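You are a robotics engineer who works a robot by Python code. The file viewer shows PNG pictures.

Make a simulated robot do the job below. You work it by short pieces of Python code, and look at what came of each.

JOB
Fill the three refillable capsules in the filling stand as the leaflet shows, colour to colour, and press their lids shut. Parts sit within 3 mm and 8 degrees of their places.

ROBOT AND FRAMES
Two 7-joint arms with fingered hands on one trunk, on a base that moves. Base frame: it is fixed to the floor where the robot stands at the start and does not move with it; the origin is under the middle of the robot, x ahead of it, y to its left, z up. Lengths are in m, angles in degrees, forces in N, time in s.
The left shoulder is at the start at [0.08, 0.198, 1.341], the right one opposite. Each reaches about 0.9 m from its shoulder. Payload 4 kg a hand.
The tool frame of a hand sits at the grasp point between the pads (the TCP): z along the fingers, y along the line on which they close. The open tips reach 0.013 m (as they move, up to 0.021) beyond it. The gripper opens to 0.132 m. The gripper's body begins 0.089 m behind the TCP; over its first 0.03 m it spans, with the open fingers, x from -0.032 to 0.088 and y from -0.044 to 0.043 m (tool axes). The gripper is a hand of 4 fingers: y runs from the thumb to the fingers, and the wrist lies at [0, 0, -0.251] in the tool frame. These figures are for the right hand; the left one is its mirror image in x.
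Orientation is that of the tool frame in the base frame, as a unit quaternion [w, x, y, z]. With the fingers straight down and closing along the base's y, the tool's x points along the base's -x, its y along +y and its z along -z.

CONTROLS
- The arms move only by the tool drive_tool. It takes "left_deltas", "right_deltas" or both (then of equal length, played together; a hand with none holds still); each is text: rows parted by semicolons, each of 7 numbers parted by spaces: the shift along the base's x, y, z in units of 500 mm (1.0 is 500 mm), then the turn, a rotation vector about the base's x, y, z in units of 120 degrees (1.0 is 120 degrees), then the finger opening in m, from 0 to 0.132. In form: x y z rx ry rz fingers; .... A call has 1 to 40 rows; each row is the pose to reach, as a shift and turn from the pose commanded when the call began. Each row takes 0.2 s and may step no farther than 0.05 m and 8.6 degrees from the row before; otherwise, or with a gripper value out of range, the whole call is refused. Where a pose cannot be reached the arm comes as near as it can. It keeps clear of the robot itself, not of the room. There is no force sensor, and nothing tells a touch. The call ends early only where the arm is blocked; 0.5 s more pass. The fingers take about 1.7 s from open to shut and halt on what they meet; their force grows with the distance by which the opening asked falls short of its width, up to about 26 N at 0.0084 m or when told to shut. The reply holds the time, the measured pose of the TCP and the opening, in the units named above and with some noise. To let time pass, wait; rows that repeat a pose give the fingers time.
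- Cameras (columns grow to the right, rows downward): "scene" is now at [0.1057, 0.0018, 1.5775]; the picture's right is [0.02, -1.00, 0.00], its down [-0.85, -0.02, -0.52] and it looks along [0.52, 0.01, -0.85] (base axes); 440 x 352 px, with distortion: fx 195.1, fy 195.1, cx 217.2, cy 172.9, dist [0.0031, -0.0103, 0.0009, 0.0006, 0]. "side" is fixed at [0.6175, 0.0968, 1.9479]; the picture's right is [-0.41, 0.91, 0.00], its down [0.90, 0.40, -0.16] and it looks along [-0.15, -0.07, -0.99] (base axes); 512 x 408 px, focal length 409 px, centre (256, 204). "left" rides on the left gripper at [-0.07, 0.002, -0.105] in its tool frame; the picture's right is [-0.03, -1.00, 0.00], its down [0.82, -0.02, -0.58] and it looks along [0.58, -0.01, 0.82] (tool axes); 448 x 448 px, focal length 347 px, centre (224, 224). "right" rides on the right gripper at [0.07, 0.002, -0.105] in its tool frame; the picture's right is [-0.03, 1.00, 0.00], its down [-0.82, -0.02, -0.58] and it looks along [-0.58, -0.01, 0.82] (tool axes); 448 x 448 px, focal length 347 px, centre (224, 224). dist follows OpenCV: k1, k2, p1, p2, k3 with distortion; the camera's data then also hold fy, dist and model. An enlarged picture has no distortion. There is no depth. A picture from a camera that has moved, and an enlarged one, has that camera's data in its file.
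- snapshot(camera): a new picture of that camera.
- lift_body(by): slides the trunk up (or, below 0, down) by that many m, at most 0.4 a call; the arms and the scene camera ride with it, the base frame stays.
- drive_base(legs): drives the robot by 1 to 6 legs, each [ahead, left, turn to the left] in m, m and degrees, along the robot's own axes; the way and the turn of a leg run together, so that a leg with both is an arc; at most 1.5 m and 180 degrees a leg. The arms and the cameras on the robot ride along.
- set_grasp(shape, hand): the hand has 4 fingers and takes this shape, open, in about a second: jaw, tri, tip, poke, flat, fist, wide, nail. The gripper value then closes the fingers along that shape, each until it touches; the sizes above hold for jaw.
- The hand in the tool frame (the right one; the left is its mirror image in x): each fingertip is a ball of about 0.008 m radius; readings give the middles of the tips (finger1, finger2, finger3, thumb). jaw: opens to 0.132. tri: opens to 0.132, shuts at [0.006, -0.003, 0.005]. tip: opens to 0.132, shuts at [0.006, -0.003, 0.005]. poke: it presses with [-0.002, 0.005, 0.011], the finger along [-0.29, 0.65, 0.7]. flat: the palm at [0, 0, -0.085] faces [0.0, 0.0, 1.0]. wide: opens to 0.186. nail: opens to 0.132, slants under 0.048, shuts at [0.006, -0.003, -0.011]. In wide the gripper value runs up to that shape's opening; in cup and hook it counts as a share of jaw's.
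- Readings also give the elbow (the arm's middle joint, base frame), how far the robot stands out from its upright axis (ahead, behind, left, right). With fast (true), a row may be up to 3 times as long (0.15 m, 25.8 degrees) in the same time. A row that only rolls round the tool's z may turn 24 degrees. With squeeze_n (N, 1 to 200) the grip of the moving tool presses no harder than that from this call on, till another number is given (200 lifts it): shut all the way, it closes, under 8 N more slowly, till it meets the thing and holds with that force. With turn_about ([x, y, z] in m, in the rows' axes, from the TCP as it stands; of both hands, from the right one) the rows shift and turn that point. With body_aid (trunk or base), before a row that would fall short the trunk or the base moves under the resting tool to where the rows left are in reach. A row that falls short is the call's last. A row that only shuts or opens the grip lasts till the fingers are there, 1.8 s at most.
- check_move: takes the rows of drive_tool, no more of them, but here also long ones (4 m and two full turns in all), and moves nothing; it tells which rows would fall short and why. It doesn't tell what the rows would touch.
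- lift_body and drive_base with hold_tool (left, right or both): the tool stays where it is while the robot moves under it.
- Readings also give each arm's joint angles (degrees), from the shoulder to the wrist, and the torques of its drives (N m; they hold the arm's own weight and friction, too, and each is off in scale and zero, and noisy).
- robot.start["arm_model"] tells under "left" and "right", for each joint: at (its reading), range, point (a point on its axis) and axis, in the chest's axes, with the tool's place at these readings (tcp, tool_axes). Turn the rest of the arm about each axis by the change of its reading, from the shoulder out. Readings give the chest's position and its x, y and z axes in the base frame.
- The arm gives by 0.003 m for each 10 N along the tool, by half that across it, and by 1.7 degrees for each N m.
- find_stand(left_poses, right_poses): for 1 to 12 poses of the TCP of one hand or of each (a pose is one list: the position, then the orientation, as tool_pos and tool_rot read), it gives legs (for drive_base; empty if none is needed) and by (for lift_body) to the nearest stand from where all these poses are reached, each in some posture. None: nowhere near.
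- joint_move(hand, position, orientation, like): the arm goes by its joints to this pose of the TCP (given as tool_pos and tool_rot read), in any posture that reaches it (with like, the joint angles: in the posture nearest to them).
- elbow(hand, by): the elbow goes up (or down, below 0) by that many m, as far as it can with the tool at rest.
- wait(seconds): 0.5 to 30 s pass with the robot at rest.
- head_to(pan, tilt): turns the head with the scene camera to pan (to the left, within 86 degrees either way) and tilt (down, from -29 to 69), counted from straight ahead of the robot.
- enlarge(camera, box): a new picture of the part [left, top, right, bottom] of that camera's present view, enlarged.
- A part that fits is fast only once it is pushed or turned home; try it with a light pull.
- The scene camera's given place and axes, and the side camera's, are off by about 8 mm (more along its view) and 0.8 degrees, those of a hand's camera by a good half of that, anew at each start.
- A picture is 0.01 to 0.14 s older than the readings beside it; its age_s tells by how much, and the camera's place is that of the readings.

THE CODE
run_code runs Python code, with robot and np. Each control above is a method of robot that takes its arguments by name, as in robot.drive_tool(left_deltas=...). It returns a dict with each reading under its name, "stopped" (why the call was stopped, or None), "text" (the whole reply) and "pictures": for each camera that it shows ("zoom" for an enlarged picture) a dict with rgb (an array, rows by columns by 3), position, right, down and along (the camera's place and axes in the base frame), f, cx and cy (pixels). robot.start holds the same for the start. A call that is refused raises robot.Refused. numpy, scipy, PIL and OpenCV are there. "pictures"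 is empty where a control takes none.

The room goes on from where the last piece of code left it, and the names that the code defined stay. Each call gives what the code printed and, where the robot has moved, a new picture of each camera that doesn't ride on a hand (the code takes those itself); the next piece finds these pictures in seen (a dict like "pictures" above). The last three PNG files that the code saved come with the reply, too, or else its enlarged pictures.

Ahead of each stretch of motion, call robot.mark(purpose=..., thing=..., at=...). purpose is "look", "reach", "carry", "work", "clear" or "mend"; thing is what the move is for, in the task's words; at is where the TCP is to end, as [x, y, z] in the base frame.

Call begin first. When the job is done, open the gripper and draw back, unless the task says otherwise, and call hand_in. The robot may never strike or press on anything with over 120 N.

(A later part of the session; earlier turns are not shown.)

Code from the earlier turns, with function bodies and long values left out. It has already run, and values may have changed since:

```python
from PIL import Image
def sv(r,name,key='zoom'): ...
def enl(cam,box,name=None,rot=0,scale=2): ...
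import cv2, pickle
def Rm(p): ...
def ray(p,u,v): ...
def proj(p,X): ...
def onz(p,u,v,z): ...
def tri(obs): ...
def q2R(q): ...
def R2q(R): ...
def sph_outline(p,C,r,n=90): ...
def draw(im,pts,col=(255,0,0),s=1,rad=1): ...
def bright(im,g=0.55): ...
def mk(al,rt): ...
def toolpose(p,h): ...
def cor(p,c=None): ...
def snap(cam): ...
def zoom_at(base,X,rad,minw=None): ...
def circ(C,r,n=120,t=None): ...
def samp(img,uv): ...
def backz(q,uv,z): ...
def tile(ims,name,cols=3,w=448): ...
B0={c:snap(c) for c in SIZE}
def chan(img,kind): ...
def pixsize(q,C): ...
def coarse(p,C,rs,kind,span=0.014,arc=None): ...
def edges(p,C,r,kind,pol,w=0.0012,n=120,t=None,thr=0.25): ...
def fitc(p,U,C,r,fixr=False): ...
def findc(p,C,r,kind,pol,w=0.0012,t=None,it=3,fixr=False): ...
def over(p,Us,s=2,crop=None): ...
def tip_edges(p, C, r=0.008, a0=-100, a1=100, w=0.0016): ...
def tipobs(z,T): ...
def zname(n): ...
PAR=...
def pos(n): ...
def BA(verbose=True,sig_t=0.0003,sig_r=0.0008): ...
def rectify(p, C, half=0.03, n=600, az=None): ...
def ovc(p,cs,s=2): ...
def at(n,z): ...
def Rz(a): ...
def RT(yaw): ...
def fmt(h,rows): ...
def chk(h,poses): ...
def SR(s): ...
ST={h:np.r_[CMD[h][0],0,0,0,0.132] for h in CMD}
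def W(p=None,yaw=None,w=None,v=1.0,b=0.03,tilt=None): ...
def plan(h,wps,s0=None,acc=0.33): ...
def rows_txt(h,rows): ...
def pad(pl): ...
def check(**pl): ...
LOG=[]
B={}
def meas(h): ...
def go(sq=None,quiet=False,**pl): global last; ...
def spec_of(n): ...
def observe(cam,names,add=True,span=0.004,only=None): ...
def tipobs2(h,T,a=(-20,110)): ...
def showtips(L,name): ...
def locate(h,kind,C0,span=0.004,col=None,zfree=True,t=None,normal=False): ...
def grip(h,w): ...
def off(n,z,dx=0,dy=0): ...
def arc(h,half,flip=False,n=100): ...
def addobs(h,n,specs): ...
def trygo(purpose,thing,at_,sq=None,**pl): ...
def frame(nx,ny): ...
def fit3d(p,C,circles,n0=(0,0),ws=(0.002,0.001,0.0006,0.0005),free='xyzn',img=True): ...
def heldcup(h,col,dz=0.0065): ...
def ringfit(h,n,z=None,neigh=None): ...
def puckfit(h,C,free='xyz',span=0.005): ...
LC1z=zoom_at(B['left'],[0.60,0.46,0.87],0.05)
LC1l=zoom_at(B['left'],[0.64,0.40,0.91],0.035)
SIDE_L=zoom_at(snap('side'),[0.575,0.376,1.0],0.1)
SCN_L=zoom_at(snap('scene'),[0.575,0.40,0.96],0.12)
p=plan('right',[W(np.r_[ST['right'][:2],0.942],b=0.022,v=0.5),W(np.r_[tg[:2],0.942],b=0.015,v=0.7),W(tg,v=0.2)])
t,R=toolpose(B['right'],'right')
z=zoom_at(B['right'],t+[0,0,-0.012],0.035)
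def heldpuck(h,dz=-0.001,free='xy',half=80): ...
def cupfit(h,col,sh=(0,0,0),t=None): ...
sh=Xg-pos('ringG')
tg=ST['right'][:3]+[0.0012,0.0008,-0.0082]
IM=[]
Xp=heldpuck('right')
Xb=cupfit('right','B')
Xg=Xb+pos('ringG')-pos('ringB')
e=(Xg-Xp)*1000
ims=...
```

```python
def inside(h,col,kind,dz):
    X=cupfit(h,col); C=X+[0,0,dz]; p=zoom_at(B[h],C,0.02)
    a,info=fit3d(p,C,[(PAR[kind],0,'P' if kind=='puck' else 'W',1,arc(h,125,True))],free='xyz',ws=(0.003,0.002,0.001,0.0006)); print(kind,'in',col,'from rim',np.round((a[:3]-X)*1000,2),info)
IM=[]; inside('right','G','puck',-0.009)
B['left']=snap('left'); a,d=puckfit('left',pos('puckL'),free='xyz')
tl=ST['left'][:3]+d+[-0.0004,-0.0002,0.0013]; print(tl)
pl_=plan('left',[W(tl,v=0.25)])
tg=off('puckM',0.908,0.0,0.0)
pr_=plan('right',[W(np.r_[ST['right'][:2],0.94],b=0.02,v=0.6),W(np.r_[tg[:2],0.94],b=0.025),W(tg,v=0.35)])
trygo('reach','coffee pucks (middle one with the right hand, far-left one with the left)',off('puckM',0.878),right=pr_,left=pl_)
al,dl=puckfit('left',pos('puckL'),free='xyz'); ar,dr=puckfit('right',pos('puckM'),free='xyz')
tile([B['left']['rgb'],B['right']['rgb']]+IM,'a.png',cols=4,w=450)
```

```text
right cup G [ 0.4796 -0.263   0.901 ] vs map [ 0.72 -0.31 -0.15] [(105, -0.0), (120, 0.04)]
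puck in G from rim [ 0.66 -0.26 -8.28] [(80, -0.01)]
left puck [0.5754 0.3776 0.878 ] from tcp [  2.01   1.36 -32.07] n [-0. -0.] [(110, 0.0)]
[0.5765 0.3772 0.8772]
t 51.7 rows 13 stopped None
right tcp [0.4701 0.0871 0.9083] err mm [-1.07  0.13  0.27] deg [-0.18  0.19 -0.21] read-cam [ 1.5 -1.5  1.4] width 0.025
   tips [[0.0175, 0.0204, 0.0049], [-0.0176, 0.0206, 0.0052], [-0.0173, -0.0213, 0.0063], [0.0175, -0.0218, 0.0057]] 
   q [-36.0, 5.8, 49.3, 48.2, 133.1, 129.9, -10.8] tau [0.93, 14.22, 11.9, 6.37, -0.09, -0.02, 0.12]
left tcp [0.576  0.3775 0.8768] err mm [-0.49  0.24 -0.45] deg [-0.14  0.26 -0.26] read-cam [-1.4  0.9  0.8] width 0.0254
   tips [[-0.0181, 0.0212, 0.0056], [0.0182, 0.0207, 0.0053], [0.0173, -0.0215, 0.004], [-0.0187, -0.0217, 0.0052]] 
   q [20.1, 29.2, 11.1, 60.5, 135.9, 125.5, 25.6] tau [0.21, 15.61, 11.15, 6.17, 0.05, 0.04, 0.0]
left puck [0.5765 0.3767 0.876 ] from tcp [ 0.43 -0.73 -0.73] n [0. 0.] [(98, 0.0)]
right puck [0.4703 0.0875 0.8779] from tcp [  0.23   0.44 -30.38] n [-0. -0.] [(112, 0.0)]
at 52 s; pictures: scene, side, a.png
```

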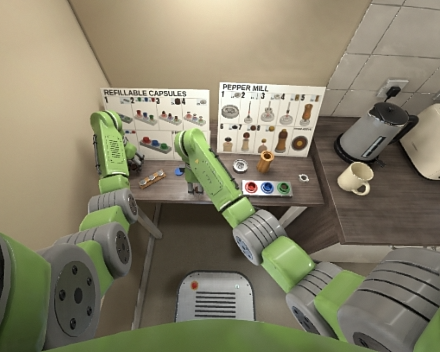

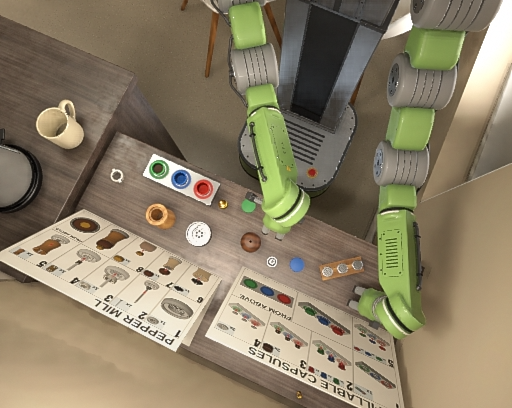

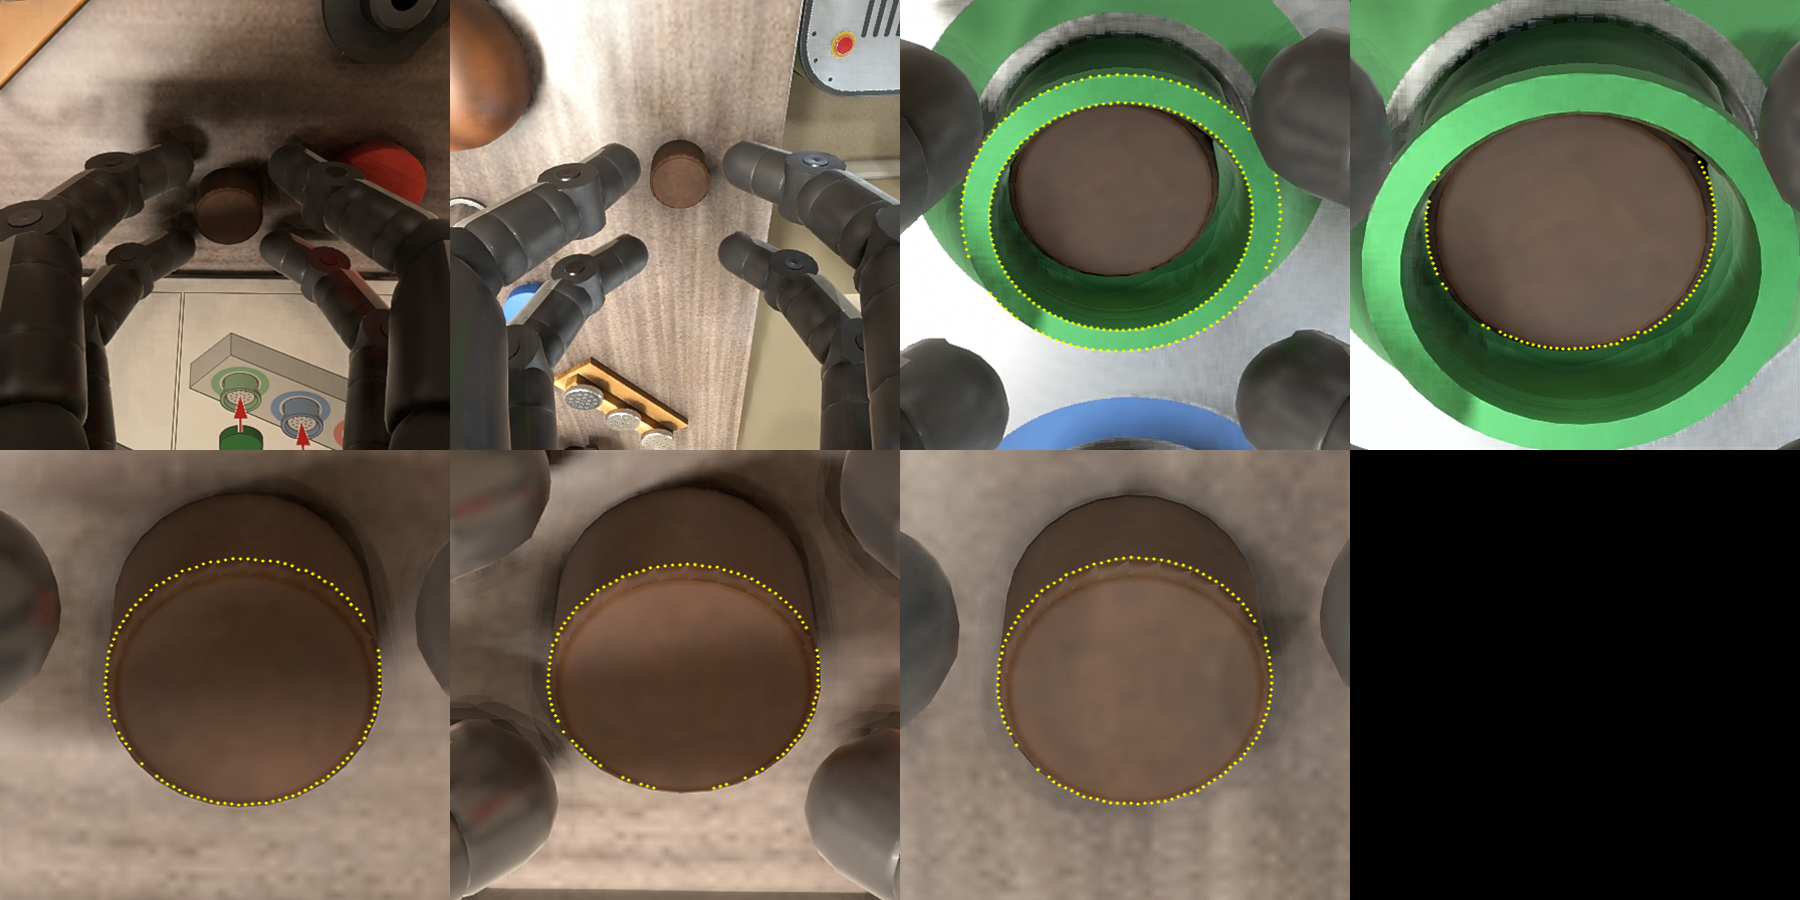

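```python
RK=zoom_at(B['right'],[0.53,0.27,0.872],0.04); Image.fromarray(cv2.resize(bright(RK['rgb'],0.8)[::-1,::-1],None,fx=2.5,fy=2.5,interpolation=cv2.INTER_CUBIC)).save('b.png')
LC2=dict(B['left'])
tg=ST['right'][:3]+dr+[0.0002,-0.0002,0.0006]
trygo('reach','coffee pucks',tg,right=plan('right',[W(tg,v=0.25)]))
IM=[]; ar,dr=puckfit('right',pos('puckM'),free='xyz')
if np.hypot(*dr[:2])<0.002:
    go(sq=5,right=grip('right',0),left=grip('left',0))
    heldpuck('right',dz=dr[2]-0.0005); heldpuck('left',dz=dl[2]-0.0005)
tile([B['left']['rgb'],B['right']['rgb']]+IM,'a.png',cols=3,w=600)
```

```text
t 53.0 rows 4 stopped None
right tcp [0.4701 0.0872 0.8796] err mm [-1.45  0.02  1.4 ] deg [-0.22  0.26 -0.19] read-cam [ 1.5 -2.5  2.5] width 0.025
   tips [[0.0175, 0.0204, 0.0049], [-0.0176, 0.0206, 0.0052], [-0.0173, -0.0213, 0.0063], [0.0175, -0.0218, 0.0057]] 
   q [-36.0, 6.8, 44.4, 48.6, 136.6, 124.2, -7.2] tau [0.86, 14.91, 11.23, 6.28, 0.01, -0.09, 0.15]
right puck [0.4708 0.0879 0.8771] from tcp [ 0.68  0.69 -2.5 ] n [-0. -0.] [(101, -0.01)]
t 54.6 rows 1 stopped None
right tcp [0.4711 0.0872 0.8795] err mm [-0.47 -0.01  1.25] deg [-0.18  0.27 -0.19] read-cam [-0.4 -0.7  0.7] width 0.0001
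   tips [[0.0178, 0.0065, 0.0053], [-0.0175, 0.0066, 0.0047], [-0.0177, -0.0049, 0.0053], [0.0182, -0.0038, 0.0049]] 
   q [-36.0, 6.9, 44.2, 48.6, 136.7, 124.1, -7.2] tau [0.65, 13.97, 11.8, 6.48, -0.06, -0.03, 0.11]
left tcp [0.5761 0.3776 0.8767] err mm [-0.42  0.34 -0.57] deg [-0.14  0.27 -0.25] read-cam [-1.4  0.8  0.8] width 0.0
   tips [[-0.0175, 0.0075, 0.0054], [0.0183, 0.006, 0.0044], [0.0178, -0.0059, 0.0045], [-0.0189, -0.0038, 0.0055]] 
   q [20.1, 29.2, 11.1, 60.5, 135.9, 125.4, 25.6] tau [-0.22, 14.66, 11.27, 6.31, 0.03, 0.1, 0.0]
right held puck from tcp [-1.3   0.34 -3.  ] [(74, 0.01)]
left held puck from tcp [ 1.55 -0.19 -1.23] [(74, -0.01)]
at 55 s; pictures: scene, side, b.png, a.png
```

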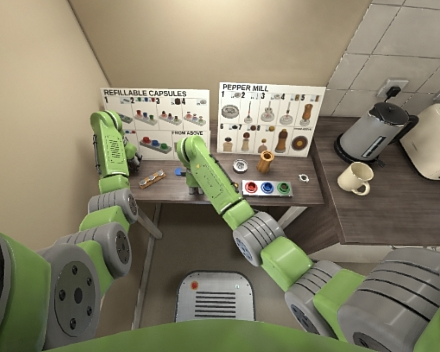

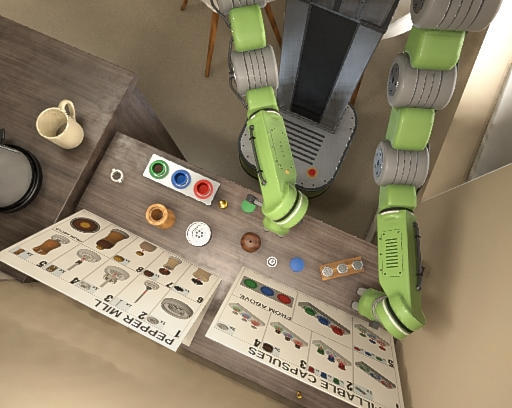

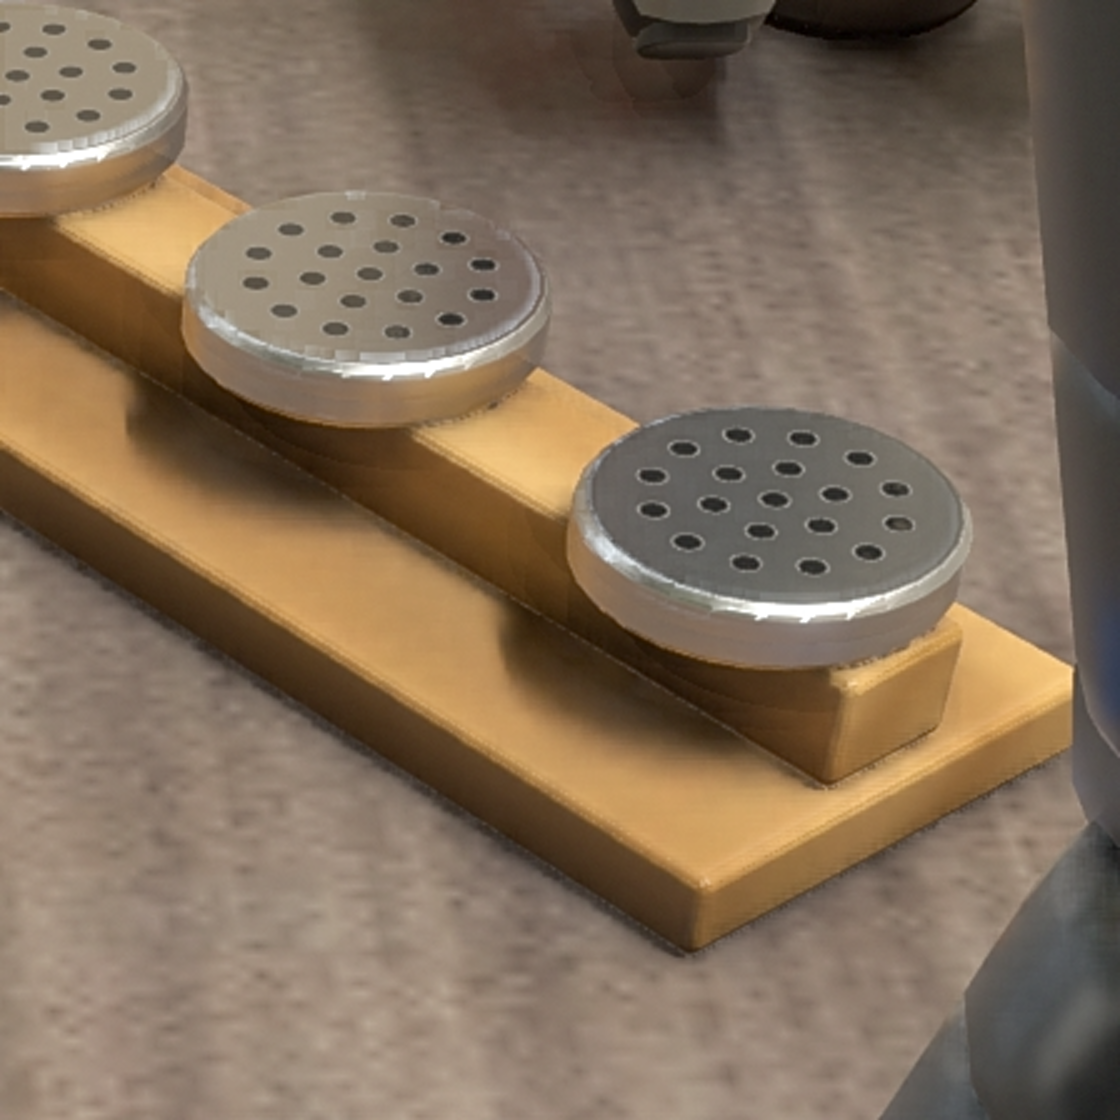

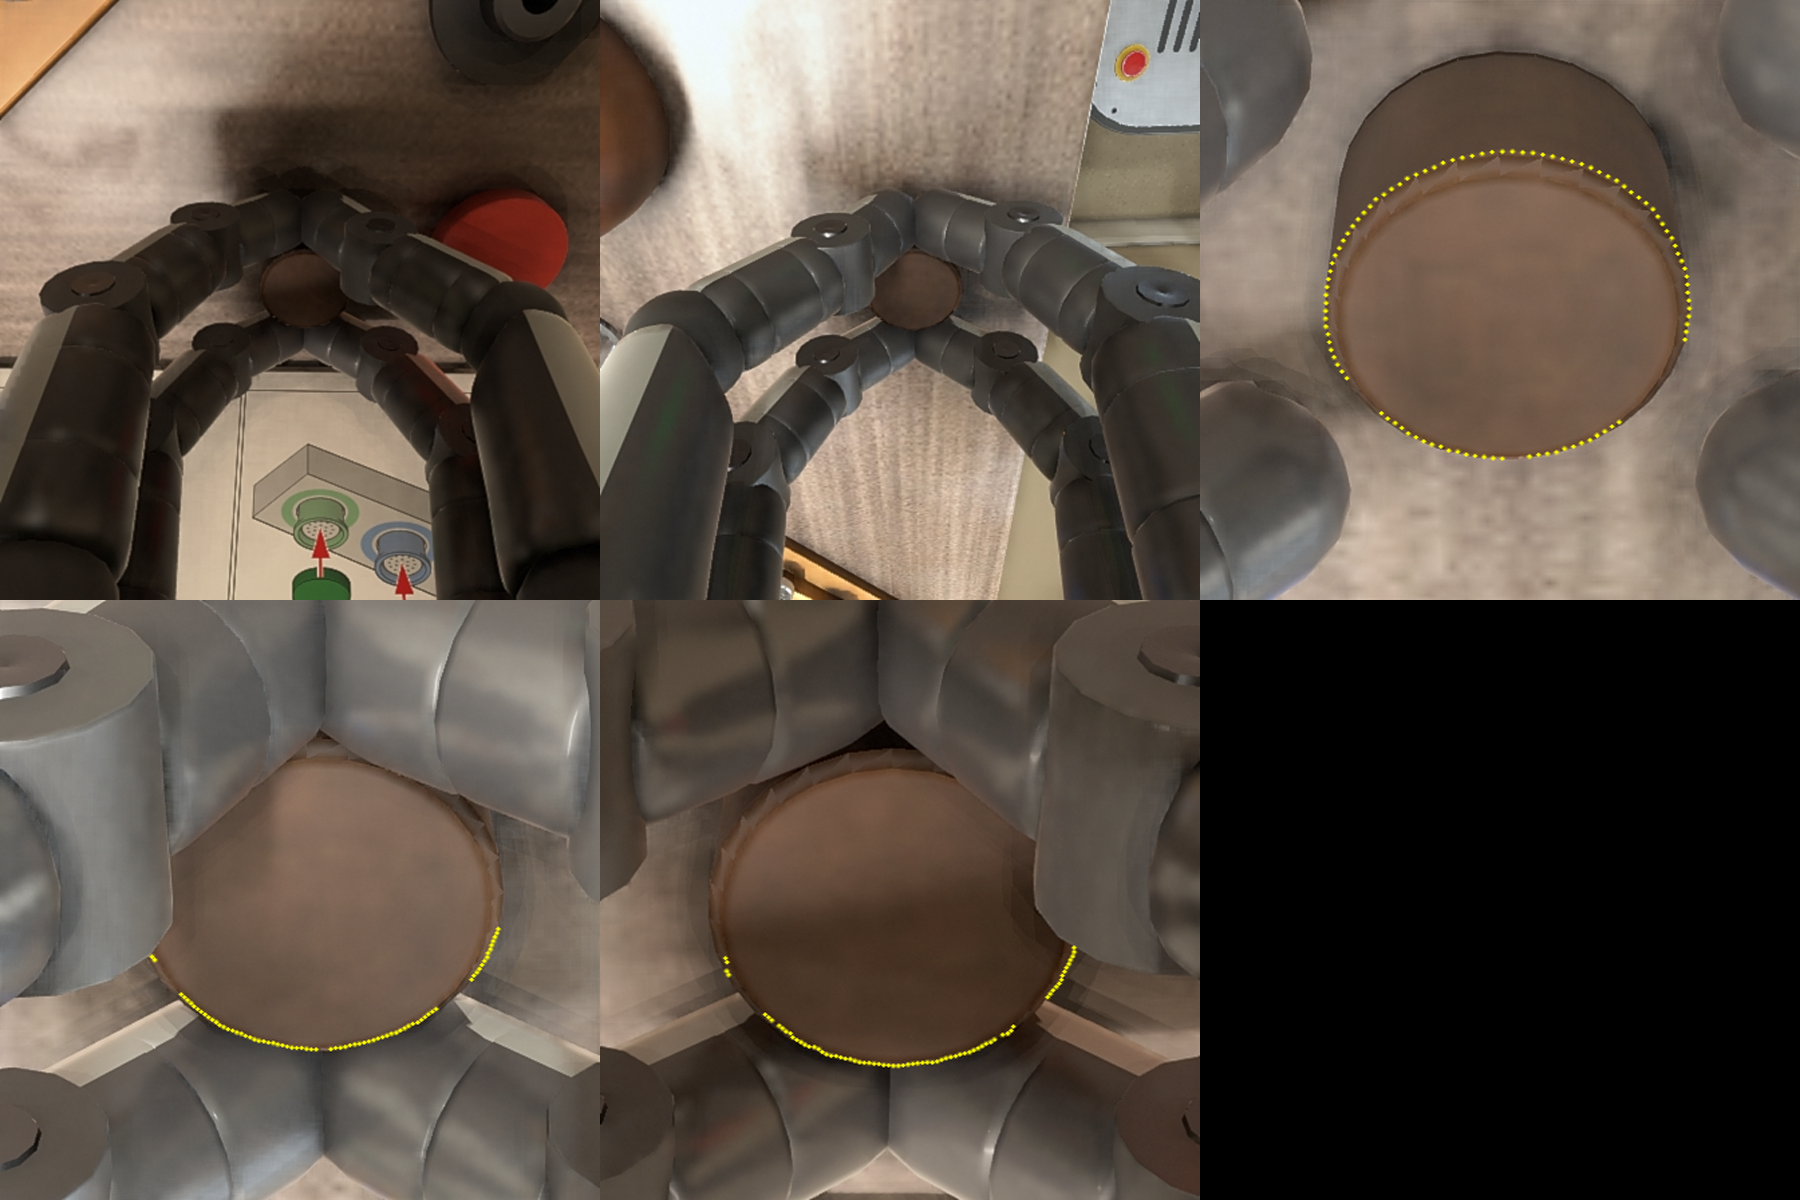

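```python
tg=off('ringB',0.9255,0.0018,0.0)
p=plan('right',[W(np.r_[ST['right'][:2],0.945],b=0.03,v=0.6),W(np.r_[tg[:2],0.945],b=0.017),W(tg,v=0.2)])
trygo('carry','coffee puck',off('ringB',0.915),right=p)
IM=[]; Xp=heldpuck('right',dz=-0.003); Xp2=heldpuck('right',dz=-0.003,free='xyz'); Xg=ringfit('right','ringB'); sh=Xg-pos('ringB')
cupfit('right','R',sh); print('ring-puck',(Xg-Xp)*1000)
tile([B['right']['rgb']]+IM,'a.png',cols=3,w=500)
```

```text
t 58.2 rows 13 stopped None
right tcp [ 0.479  -0.1966  0.9267] err mm [-1.67  0.31  1.2 ] deg [-0.08  0.2  -0.13] read-cam [-0.4 -1.9 -0.6] width 0.0001
   tips [[0.0178, 0.0065, 0.0053], [-0.0175, 0.0066, 0.0047], [-0.0177, -0.0049, 0.0053], [0.0182, -0.0038, 0.0049]] 
   q [0.1, -19.9, 70.2, 56.9, 128.3, 136.8, -51.6] tau [0.5, 9.47, 11.28, 6.44, -0.06, -0.1, 0.13]
right held puck from tcp [-1.1   0.29 -3.  ] [(88, 0.0)]
right held puck from tcp [-1.07 -0.46 -2.07] [(86, -0.0)]
right ringB [ 0.4794 -0.196   0.8878] vs map [0.53 0.91 1.29] [(96, -0.0), (40, -0.0)]
right cup R [ 0.4794 -0.1302  0.9031] vs map [0.38 0.9  1.88] [(97, -0.0), (119, 0.0)]
ring-puck [  1.4939   0.3097 -35.87  ]
at 58 s; pictures: scene, side, a.png
```

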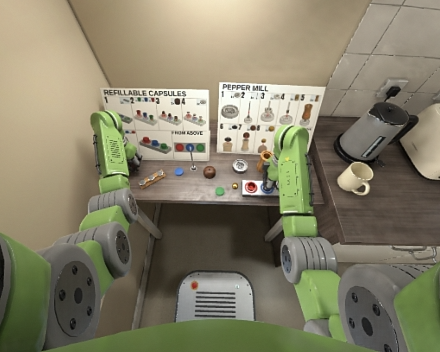

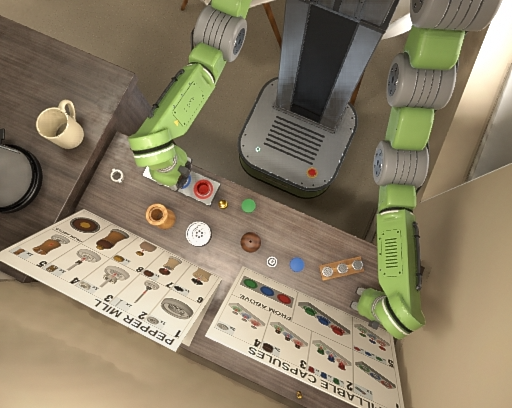

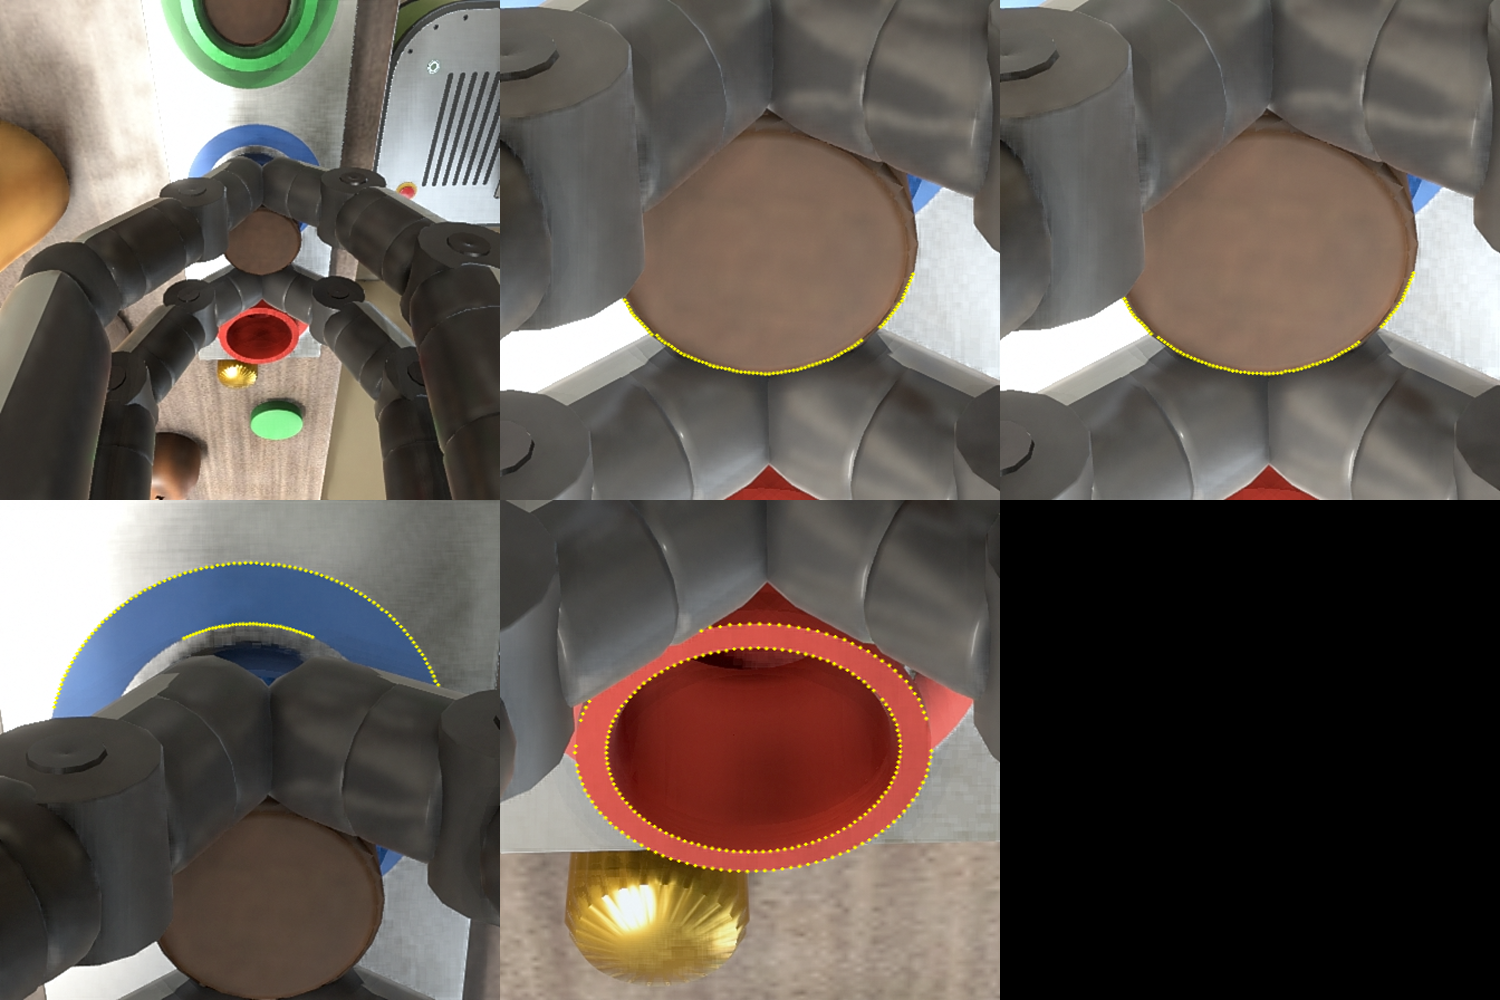

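```python
tg=ST['right'][:3]+[0.0011,0.0003,-0.009]
trygo('carry','coffee puck',tg,right=plan('right',[W(tg+[0,0,0.006],v=0.1,b=0.002),W(tg,v=0.1)]))
IM=[]; Xp=heldpuck('right',dz=-0.0027); Xb=cupfit('right','R'); Xg=Xb+pos('ringB')-pos('ringR'); e=(Xg-Xp)*1000; print('cup-puck',e)
ims=[B['right']['rgb']]
if np.hypot(e[0],e[1])<1.6:
    robot.mark(purpose='clear',thing='coffee puck',at=tg.tolist())
    go(right=grip('right',0.026)); ims+=[B['right']['rgb']]; inside('right','B','puck',-0.0083)
tile(ims+IM,'a.png',cols=3,w=500)
```

```text
t 59.1 rows 3 stopped None
right tcp [ 0.4809 -0.1962  0.9164] err mm [-0.9   0.48 -0.11] deg [-0.25  0.18 -0.24] read-cam [ 0.2 -1.4  2.2] width 0.0001
   tips [[0.0178, 0.0065, 0.0053], [-0.0175, 0.0066, 0.0047], [-0.0177, -0.0049, 0.0053], [0.0182, -0.0038, 0.0049]] 
   q [0.1, -19.0, 68.2, 57.0, 129.5, 135.1, -50.4] tau [0.48, 10.49, 11.39, 6.61, 0.0, -0.14, 0.14]
right held puck from tcp [-1.09  0.01 -2.7 ] [(89, 0.01)]
right cup R [ 0.4797 -0.1299  0.9012] vs map [ 0.75  1.2  -0.03] [(110, -0.0), (118, 0.0)]
cup-puck [ -0.157    0.4055 -12.5164]
t 60.1 rows 1 stopped None
right tcp [ 0.481  -0.196   0.9165] err mm [-0.79  0.63  0.02] deg [-0.23  0.16 -0.22] read-cam [ 0.2 -1.4  2.3] width 0.0262
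   tips [[0.0183, 0.021, 0.0045], [-0.0183, 0.0205, 0.005], [-0.018, -0.0207, 0.0044], [0.019, -0.0209, 0.0052]] 
   q [0.1, -19.0, 68.3, 57.0, 129.5, 135.1, -50.4] tau [0.86, 10.12, 11.51, 6.13, -0.02, -0.07, 0.12]
right cup B [ 0.48   -0.1953  0.9013] vs map [1.05 1.63 0.06] [(107, -0.01), (120, 0.02)]
puck in B from rim [-0.36 -0.17 -7.87] [(90, 0.0)]
at 60 s; pictures: scene, side, a.png
```

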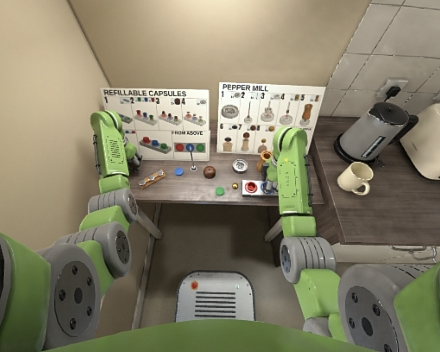

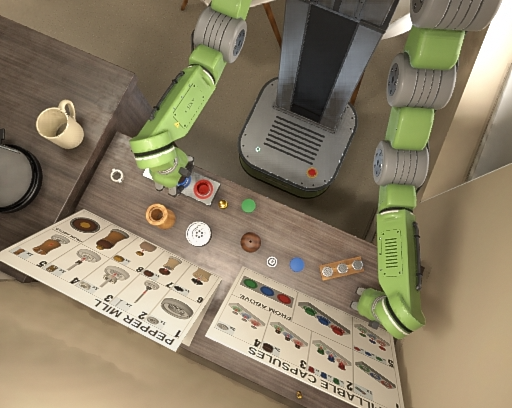

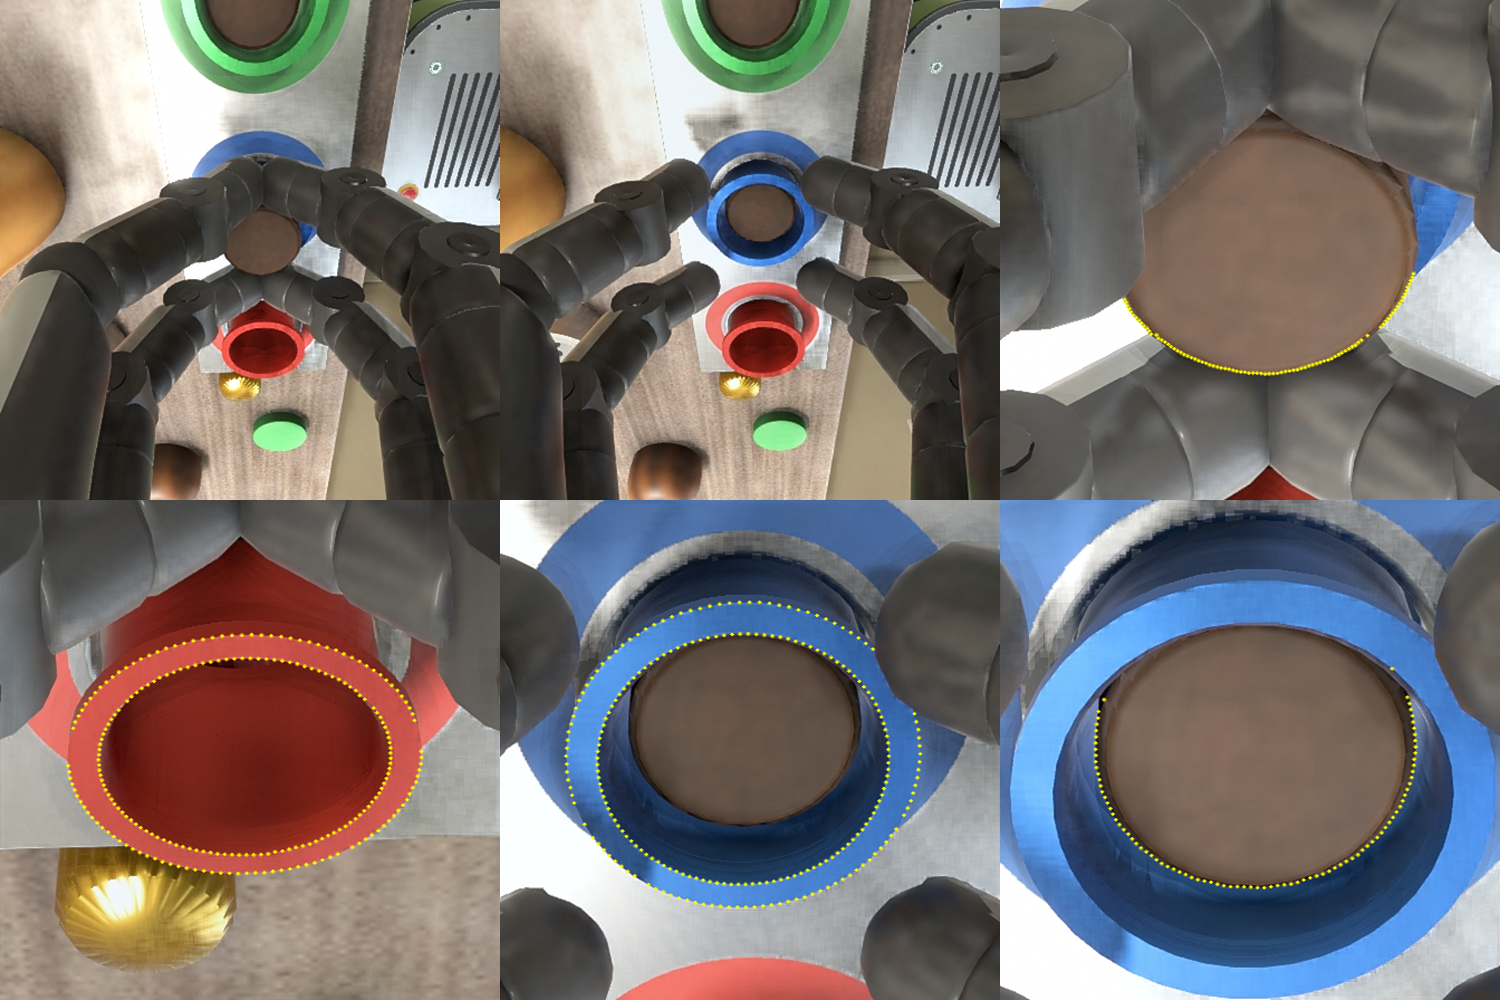

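```python
S=cor(B0['side']); Hh=cor(B0['scene'])
ps=zoom_at(B0['side'],[0.45,-0.5,0.98],0.12); B['scene']=snap('scene'); pc=zoom_at(B['scene'],[0.45,-0.52,0.98],0.12)
tile([ps['rgb'],pc['rgb']],'a.png',cols=2,w=880)
print('mug rim',tri([(S,53,122),(Hh,365,170)]))
# leaflet 1 top corners
print('leaf1 TR',tri([(S,206,335),(Hh,209,85)]))
print('leaf2 TL',tri([(S,177,350),(Hh,219.5,77)]),'TR',tri([(S,-2,252),(Hh,328,82)]))
```

```text
mug rim (array([ 0.4922, -0.5188,  0.9942]), [np.float64(0.0005053549908105922), np.float64(0.0005053549908109777)])
leaf1 TR (array([0.7682, 0.0471, 1.1251]), [np.float64(0.0009211147342918309), np.float64(0.0009211147342918443)])
leaf2 TL (array([0.8159, 0.0084, 1.1276]), [np.float64(0.0006311112691156063), np.float64(0.0006311112691156208)]) TR (array([ 0.7941, -0.4009,  1.1318]), [np.float64(0.0005898778220438501), np.float64(0.0005898778220438868)])
at 60 s; pictures: a.png
```

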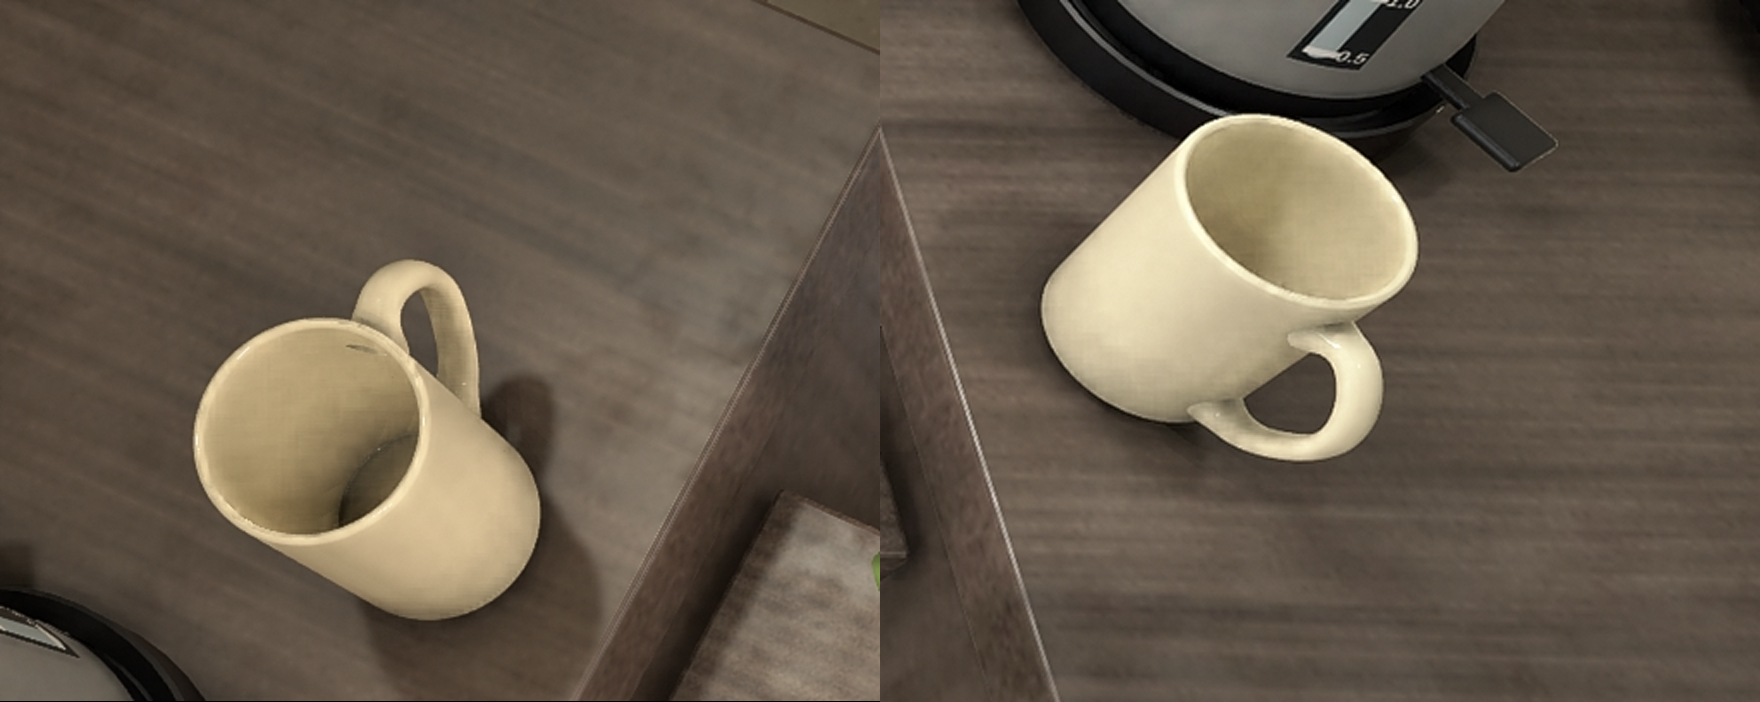

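```python
park=np.array([0.46,-0.42,0.975])
p=plan('right',[W(np.r_[ST['right'][:2],0.95],b=0.025,v=0.6),W(park,w=0.042)])
trygo('clear','coffee puck',park,right=p,)
tg=off('ringR',0.9245,0.0005,-0.0005)
p=plan('left',[W(np.r_[ST['left'][:2],0.945]+[-0.005,0,0],b=0.03,v=0.6),W([0.48,0.20,0.955],yaw=172,b=0.08),W(np.r_[tg[:2],0.945],yaw=160,b=0.018),W(tg,v=0.2)])
trygo('carry','coffee puck',off('ringR',0.915),left=p)
IM=[]; Xp=heldpuck('left',dz=-0.0012); Xp2=heldpuck('left',dz=-0.0012,free='xyz'); Xg=ringfit('left','ringR'); sh=Xg-pos('ringR')
print('ring-puck',(Xg-Xp)*1000)
B['right']=snap('right'); z=zoom_at(B['right'],off('ringR',0.91),0.03)
tile([B['left']['rgb']]+IM+[B['right']['rgb'],z['rgb'][::-1,::-1]],'a.png',cols=3,w=560)
```

```text
t 62.5 rows 10 stopped None
right tcp [ 0.4579 -0.4202  0.9763] err mm [-2.1  -0.16  1.26] deg [-0.03  0.21 -0.19] read-cam [ 2.  -1.2  0.3] width 0.0409
   tips [[0.0175, 0.0291, 0.005], [-0.0178, 0.0294, 0.0052], [-0.0179, -0.0287, 0.0039], [0.02, -0.029, 0.0047]] 
   q [30.8, -10.4, 77.9, 41.4, 125.9, 140.2, -84.7] tau [1.26, 12.56, 11.77, 6.1, -0.12, -0.14, 0.1]
t 67.5 rows 19 stopped None
left tcp [ 0.4785 -0.1318  0.9277] err mm [-0.96 -0.14  3.21] deg [0.01 0.25 0.  ] read-cam [-0.4  1.  -1.3] width 0.0
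   tips [[-0.0175, 0.0075, 0.0054], [0.0183, 0.006, 0.0044], [0.018, -0.0064, 0.0057], [-0.0189, -0.0038, 0.0055]] 
   q [-39.5, 28.4, 10.9, 71.2, 124.0, 143.0, 53.4] tau [0.19, 14.7, 11.34, 6.3, 0.03, 0.18, -0.02]
left held puck from tcp [ 1.12 -0.82 -1.2 ] [(81, -0.0)]
left held puck from tcp [ 1.15 -0.81 -1.23] [(79, -0.0)]
left ringR [ 0.481  -0.1318  0.8878] vs map [ 1.97 -0.67  1.26] [(95, 0.0), (40, -0.02)]
ring-puck [  1.3181   0.7926 -38.7051]
at 67 s; pictures: scene, side, a.png
```

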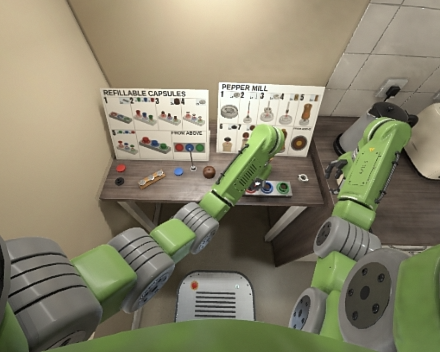

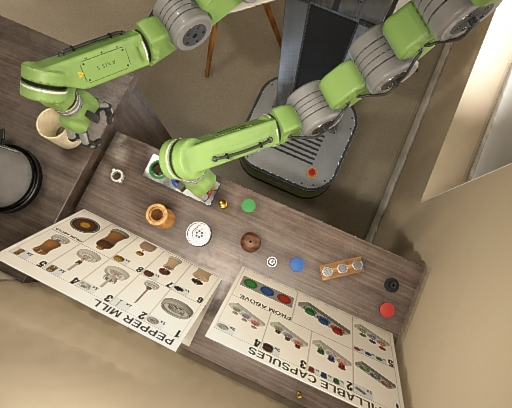

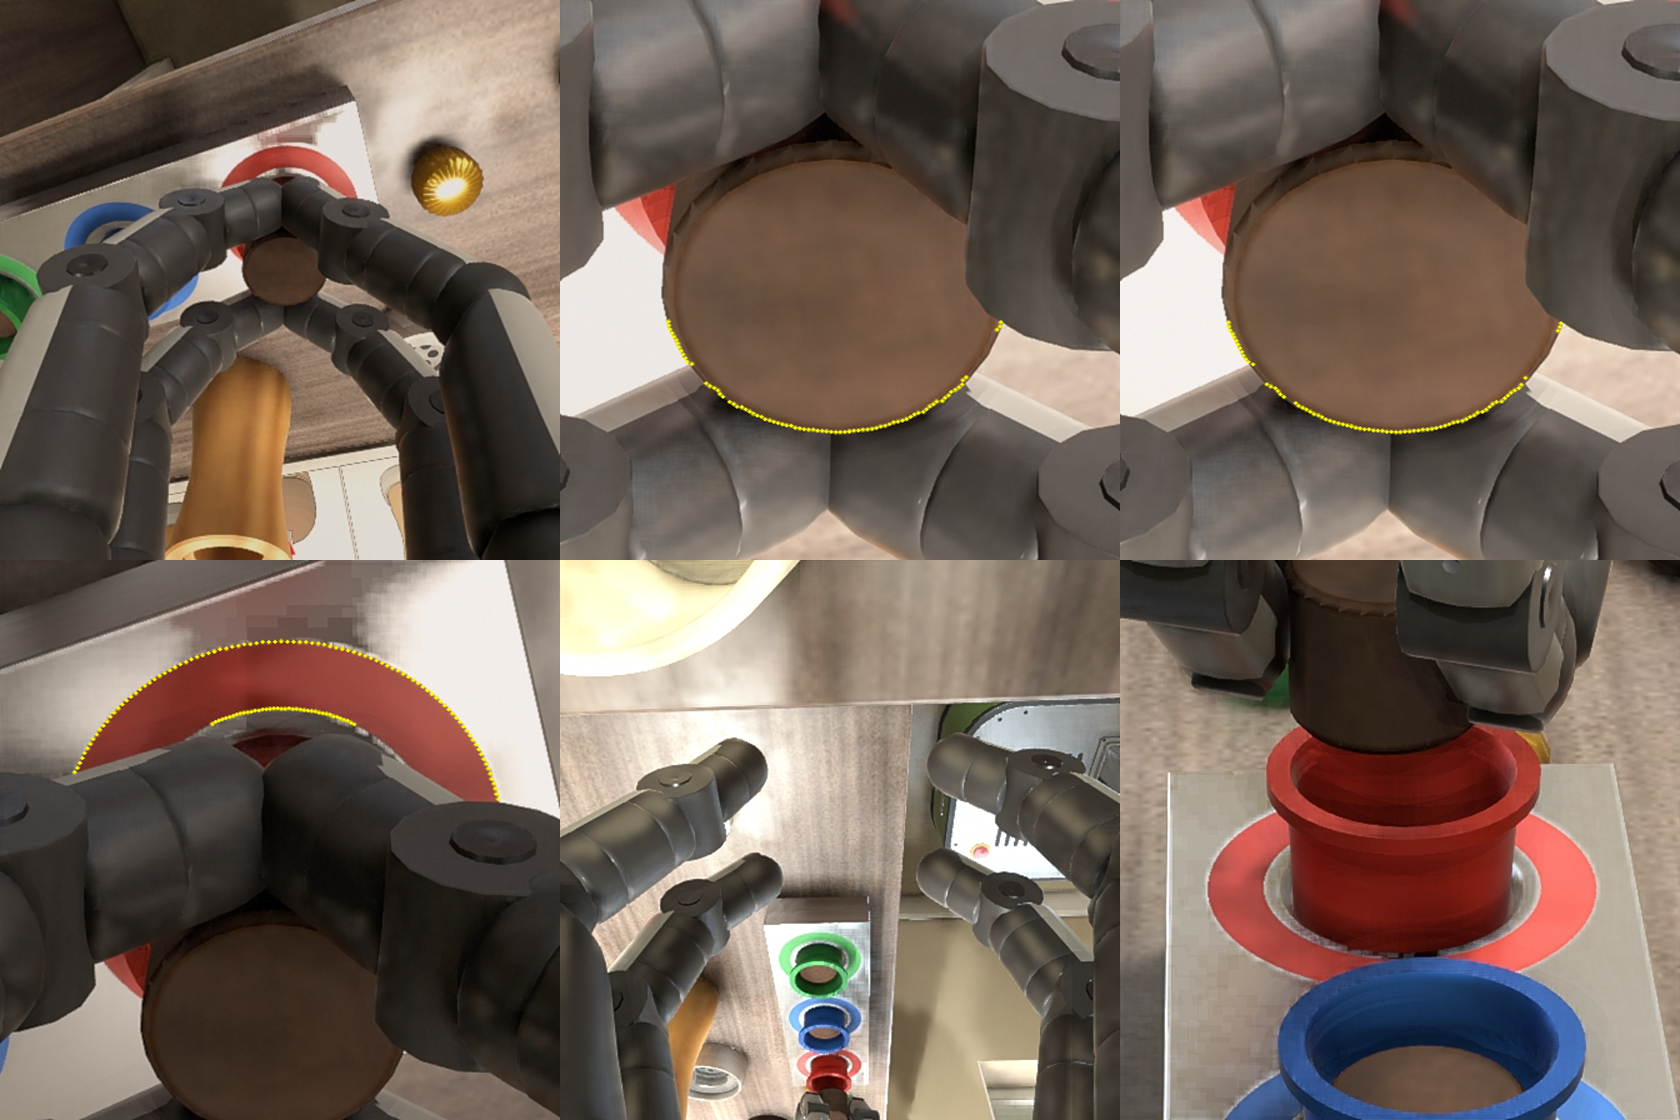

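```python
def ringlow(h,n,half=55):
    C0=pos(n); p=zoom_at(B[h],C0,0.034); c=n[-1]
    a,info=fit3d(p,C0+SH[h],[(PAR['ringO'],0,c,1,arc(h,half))],ws=(0.003,0.002,0.001,0.0005),free='xyz')
    print(h,n,a[:3],'vs map',np.round((a[:3]-C0)*1000,2),info); return a[:3]
SH={'left':np.array([0.0019,-0.0006,0.0012]),'right':np.array([0.0005,0,0.0003])}
def sideview(n,z=0.908,rad=0.028):
    B['right']=snap('right'); return bright(zoom_at(B['right'],off(n,z),rad)['rgb'],0.75)[::-1,::-1]
tg=ST['left'][:3]+[0.0013,0.0007,-0.009]
trygo('carry','coffee puck',tg,left=plan('left',[W(tg+[0,0,0.006],v=0.1,b=0.002),W(tg,v=0.1)]))
IM=[]; Xp=heldpuck('left',dz=-0.0012); Xg=ringlow('left','ringR'); e=(Xg-Xp)*1000; print('cup-puck',e)
ims=[B['left']['rgb'],sideview('ringR')]
if np.hypot(e[0],e[1])<1.6:
    robot.mark(purpose='clear',thing='coffee puck',at=tg.tolist())
    go(left=grip('left',0.022)); ims+=[B['left']['rgb']]; inside('left','R','puck',-0.0083)
tile(ims+IM,'a.png',cols=4,w=450)
```

```text
t 68.3 rows 3 stopped None
left tcp [ 0.4799 -0.1303  0.9172] err mm [-0.91  0.66  1.68] deg [0.   0.19 0.09] read-cam [-0.8 -0.  -0.3] width 0.0
   tips [[-0.0175, 0.0075, 0.0054], [0.0183, 0.006, 0.0044], [0.018, -0.0064, 0.0057], [-0.0189, -0.0038, 0.0055]] 
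   q [-39.2, 28.7, 9.4, 70.9, 126.1, 140.1, 55.2] tau [-0.24, 14.25, 11.06, 6.36, 0.15, 0.05, 0.04]
left held puck from tcp [ 1.15 -0.73 -1.2 ] [(95, 0.0)]
left ringR [ 0.4802 -0.1322  0.8869] vs map [ 1.21 -1.11  0.4 ] [(100, -0.01)]
cup-puck [ -0.8288  -1.2364 -29.0439]
t 69.3 rows 1 stopped None
left tcp [ 0.4798 -0.1303  0.9173] err mm [-0.99  0.62  1.8 ] deg [-0.02  0.18  0.1 ] read-cam [-0.8 -0.1 -0.3] width 0.0233
   tips [[-0.0185, 0.0194, 0.0052], [0.0191, 0.0187, 0.0051], [0.0177, -0.0189, 0.0054], [-0.0175, -0.019, 0.0047]] 
   q [-39.2, 28.7, 9.5, 70.9, 126.1, 140.1, 55.2] tau [-0.19, 14.86, 11.25, 6.11, 0.0, 0.09, -0.05]
left cup R [ 0.4802 -0.1318  0.9021] vs map [ 1.24 -0.64  0.89] [(96, -0.01), (117, 0.04)]
puck in R from rim [  5.01  -1.15 -17.17] [(97, -0.0)]
at 69 s; pictures: scene, side, a.png
```

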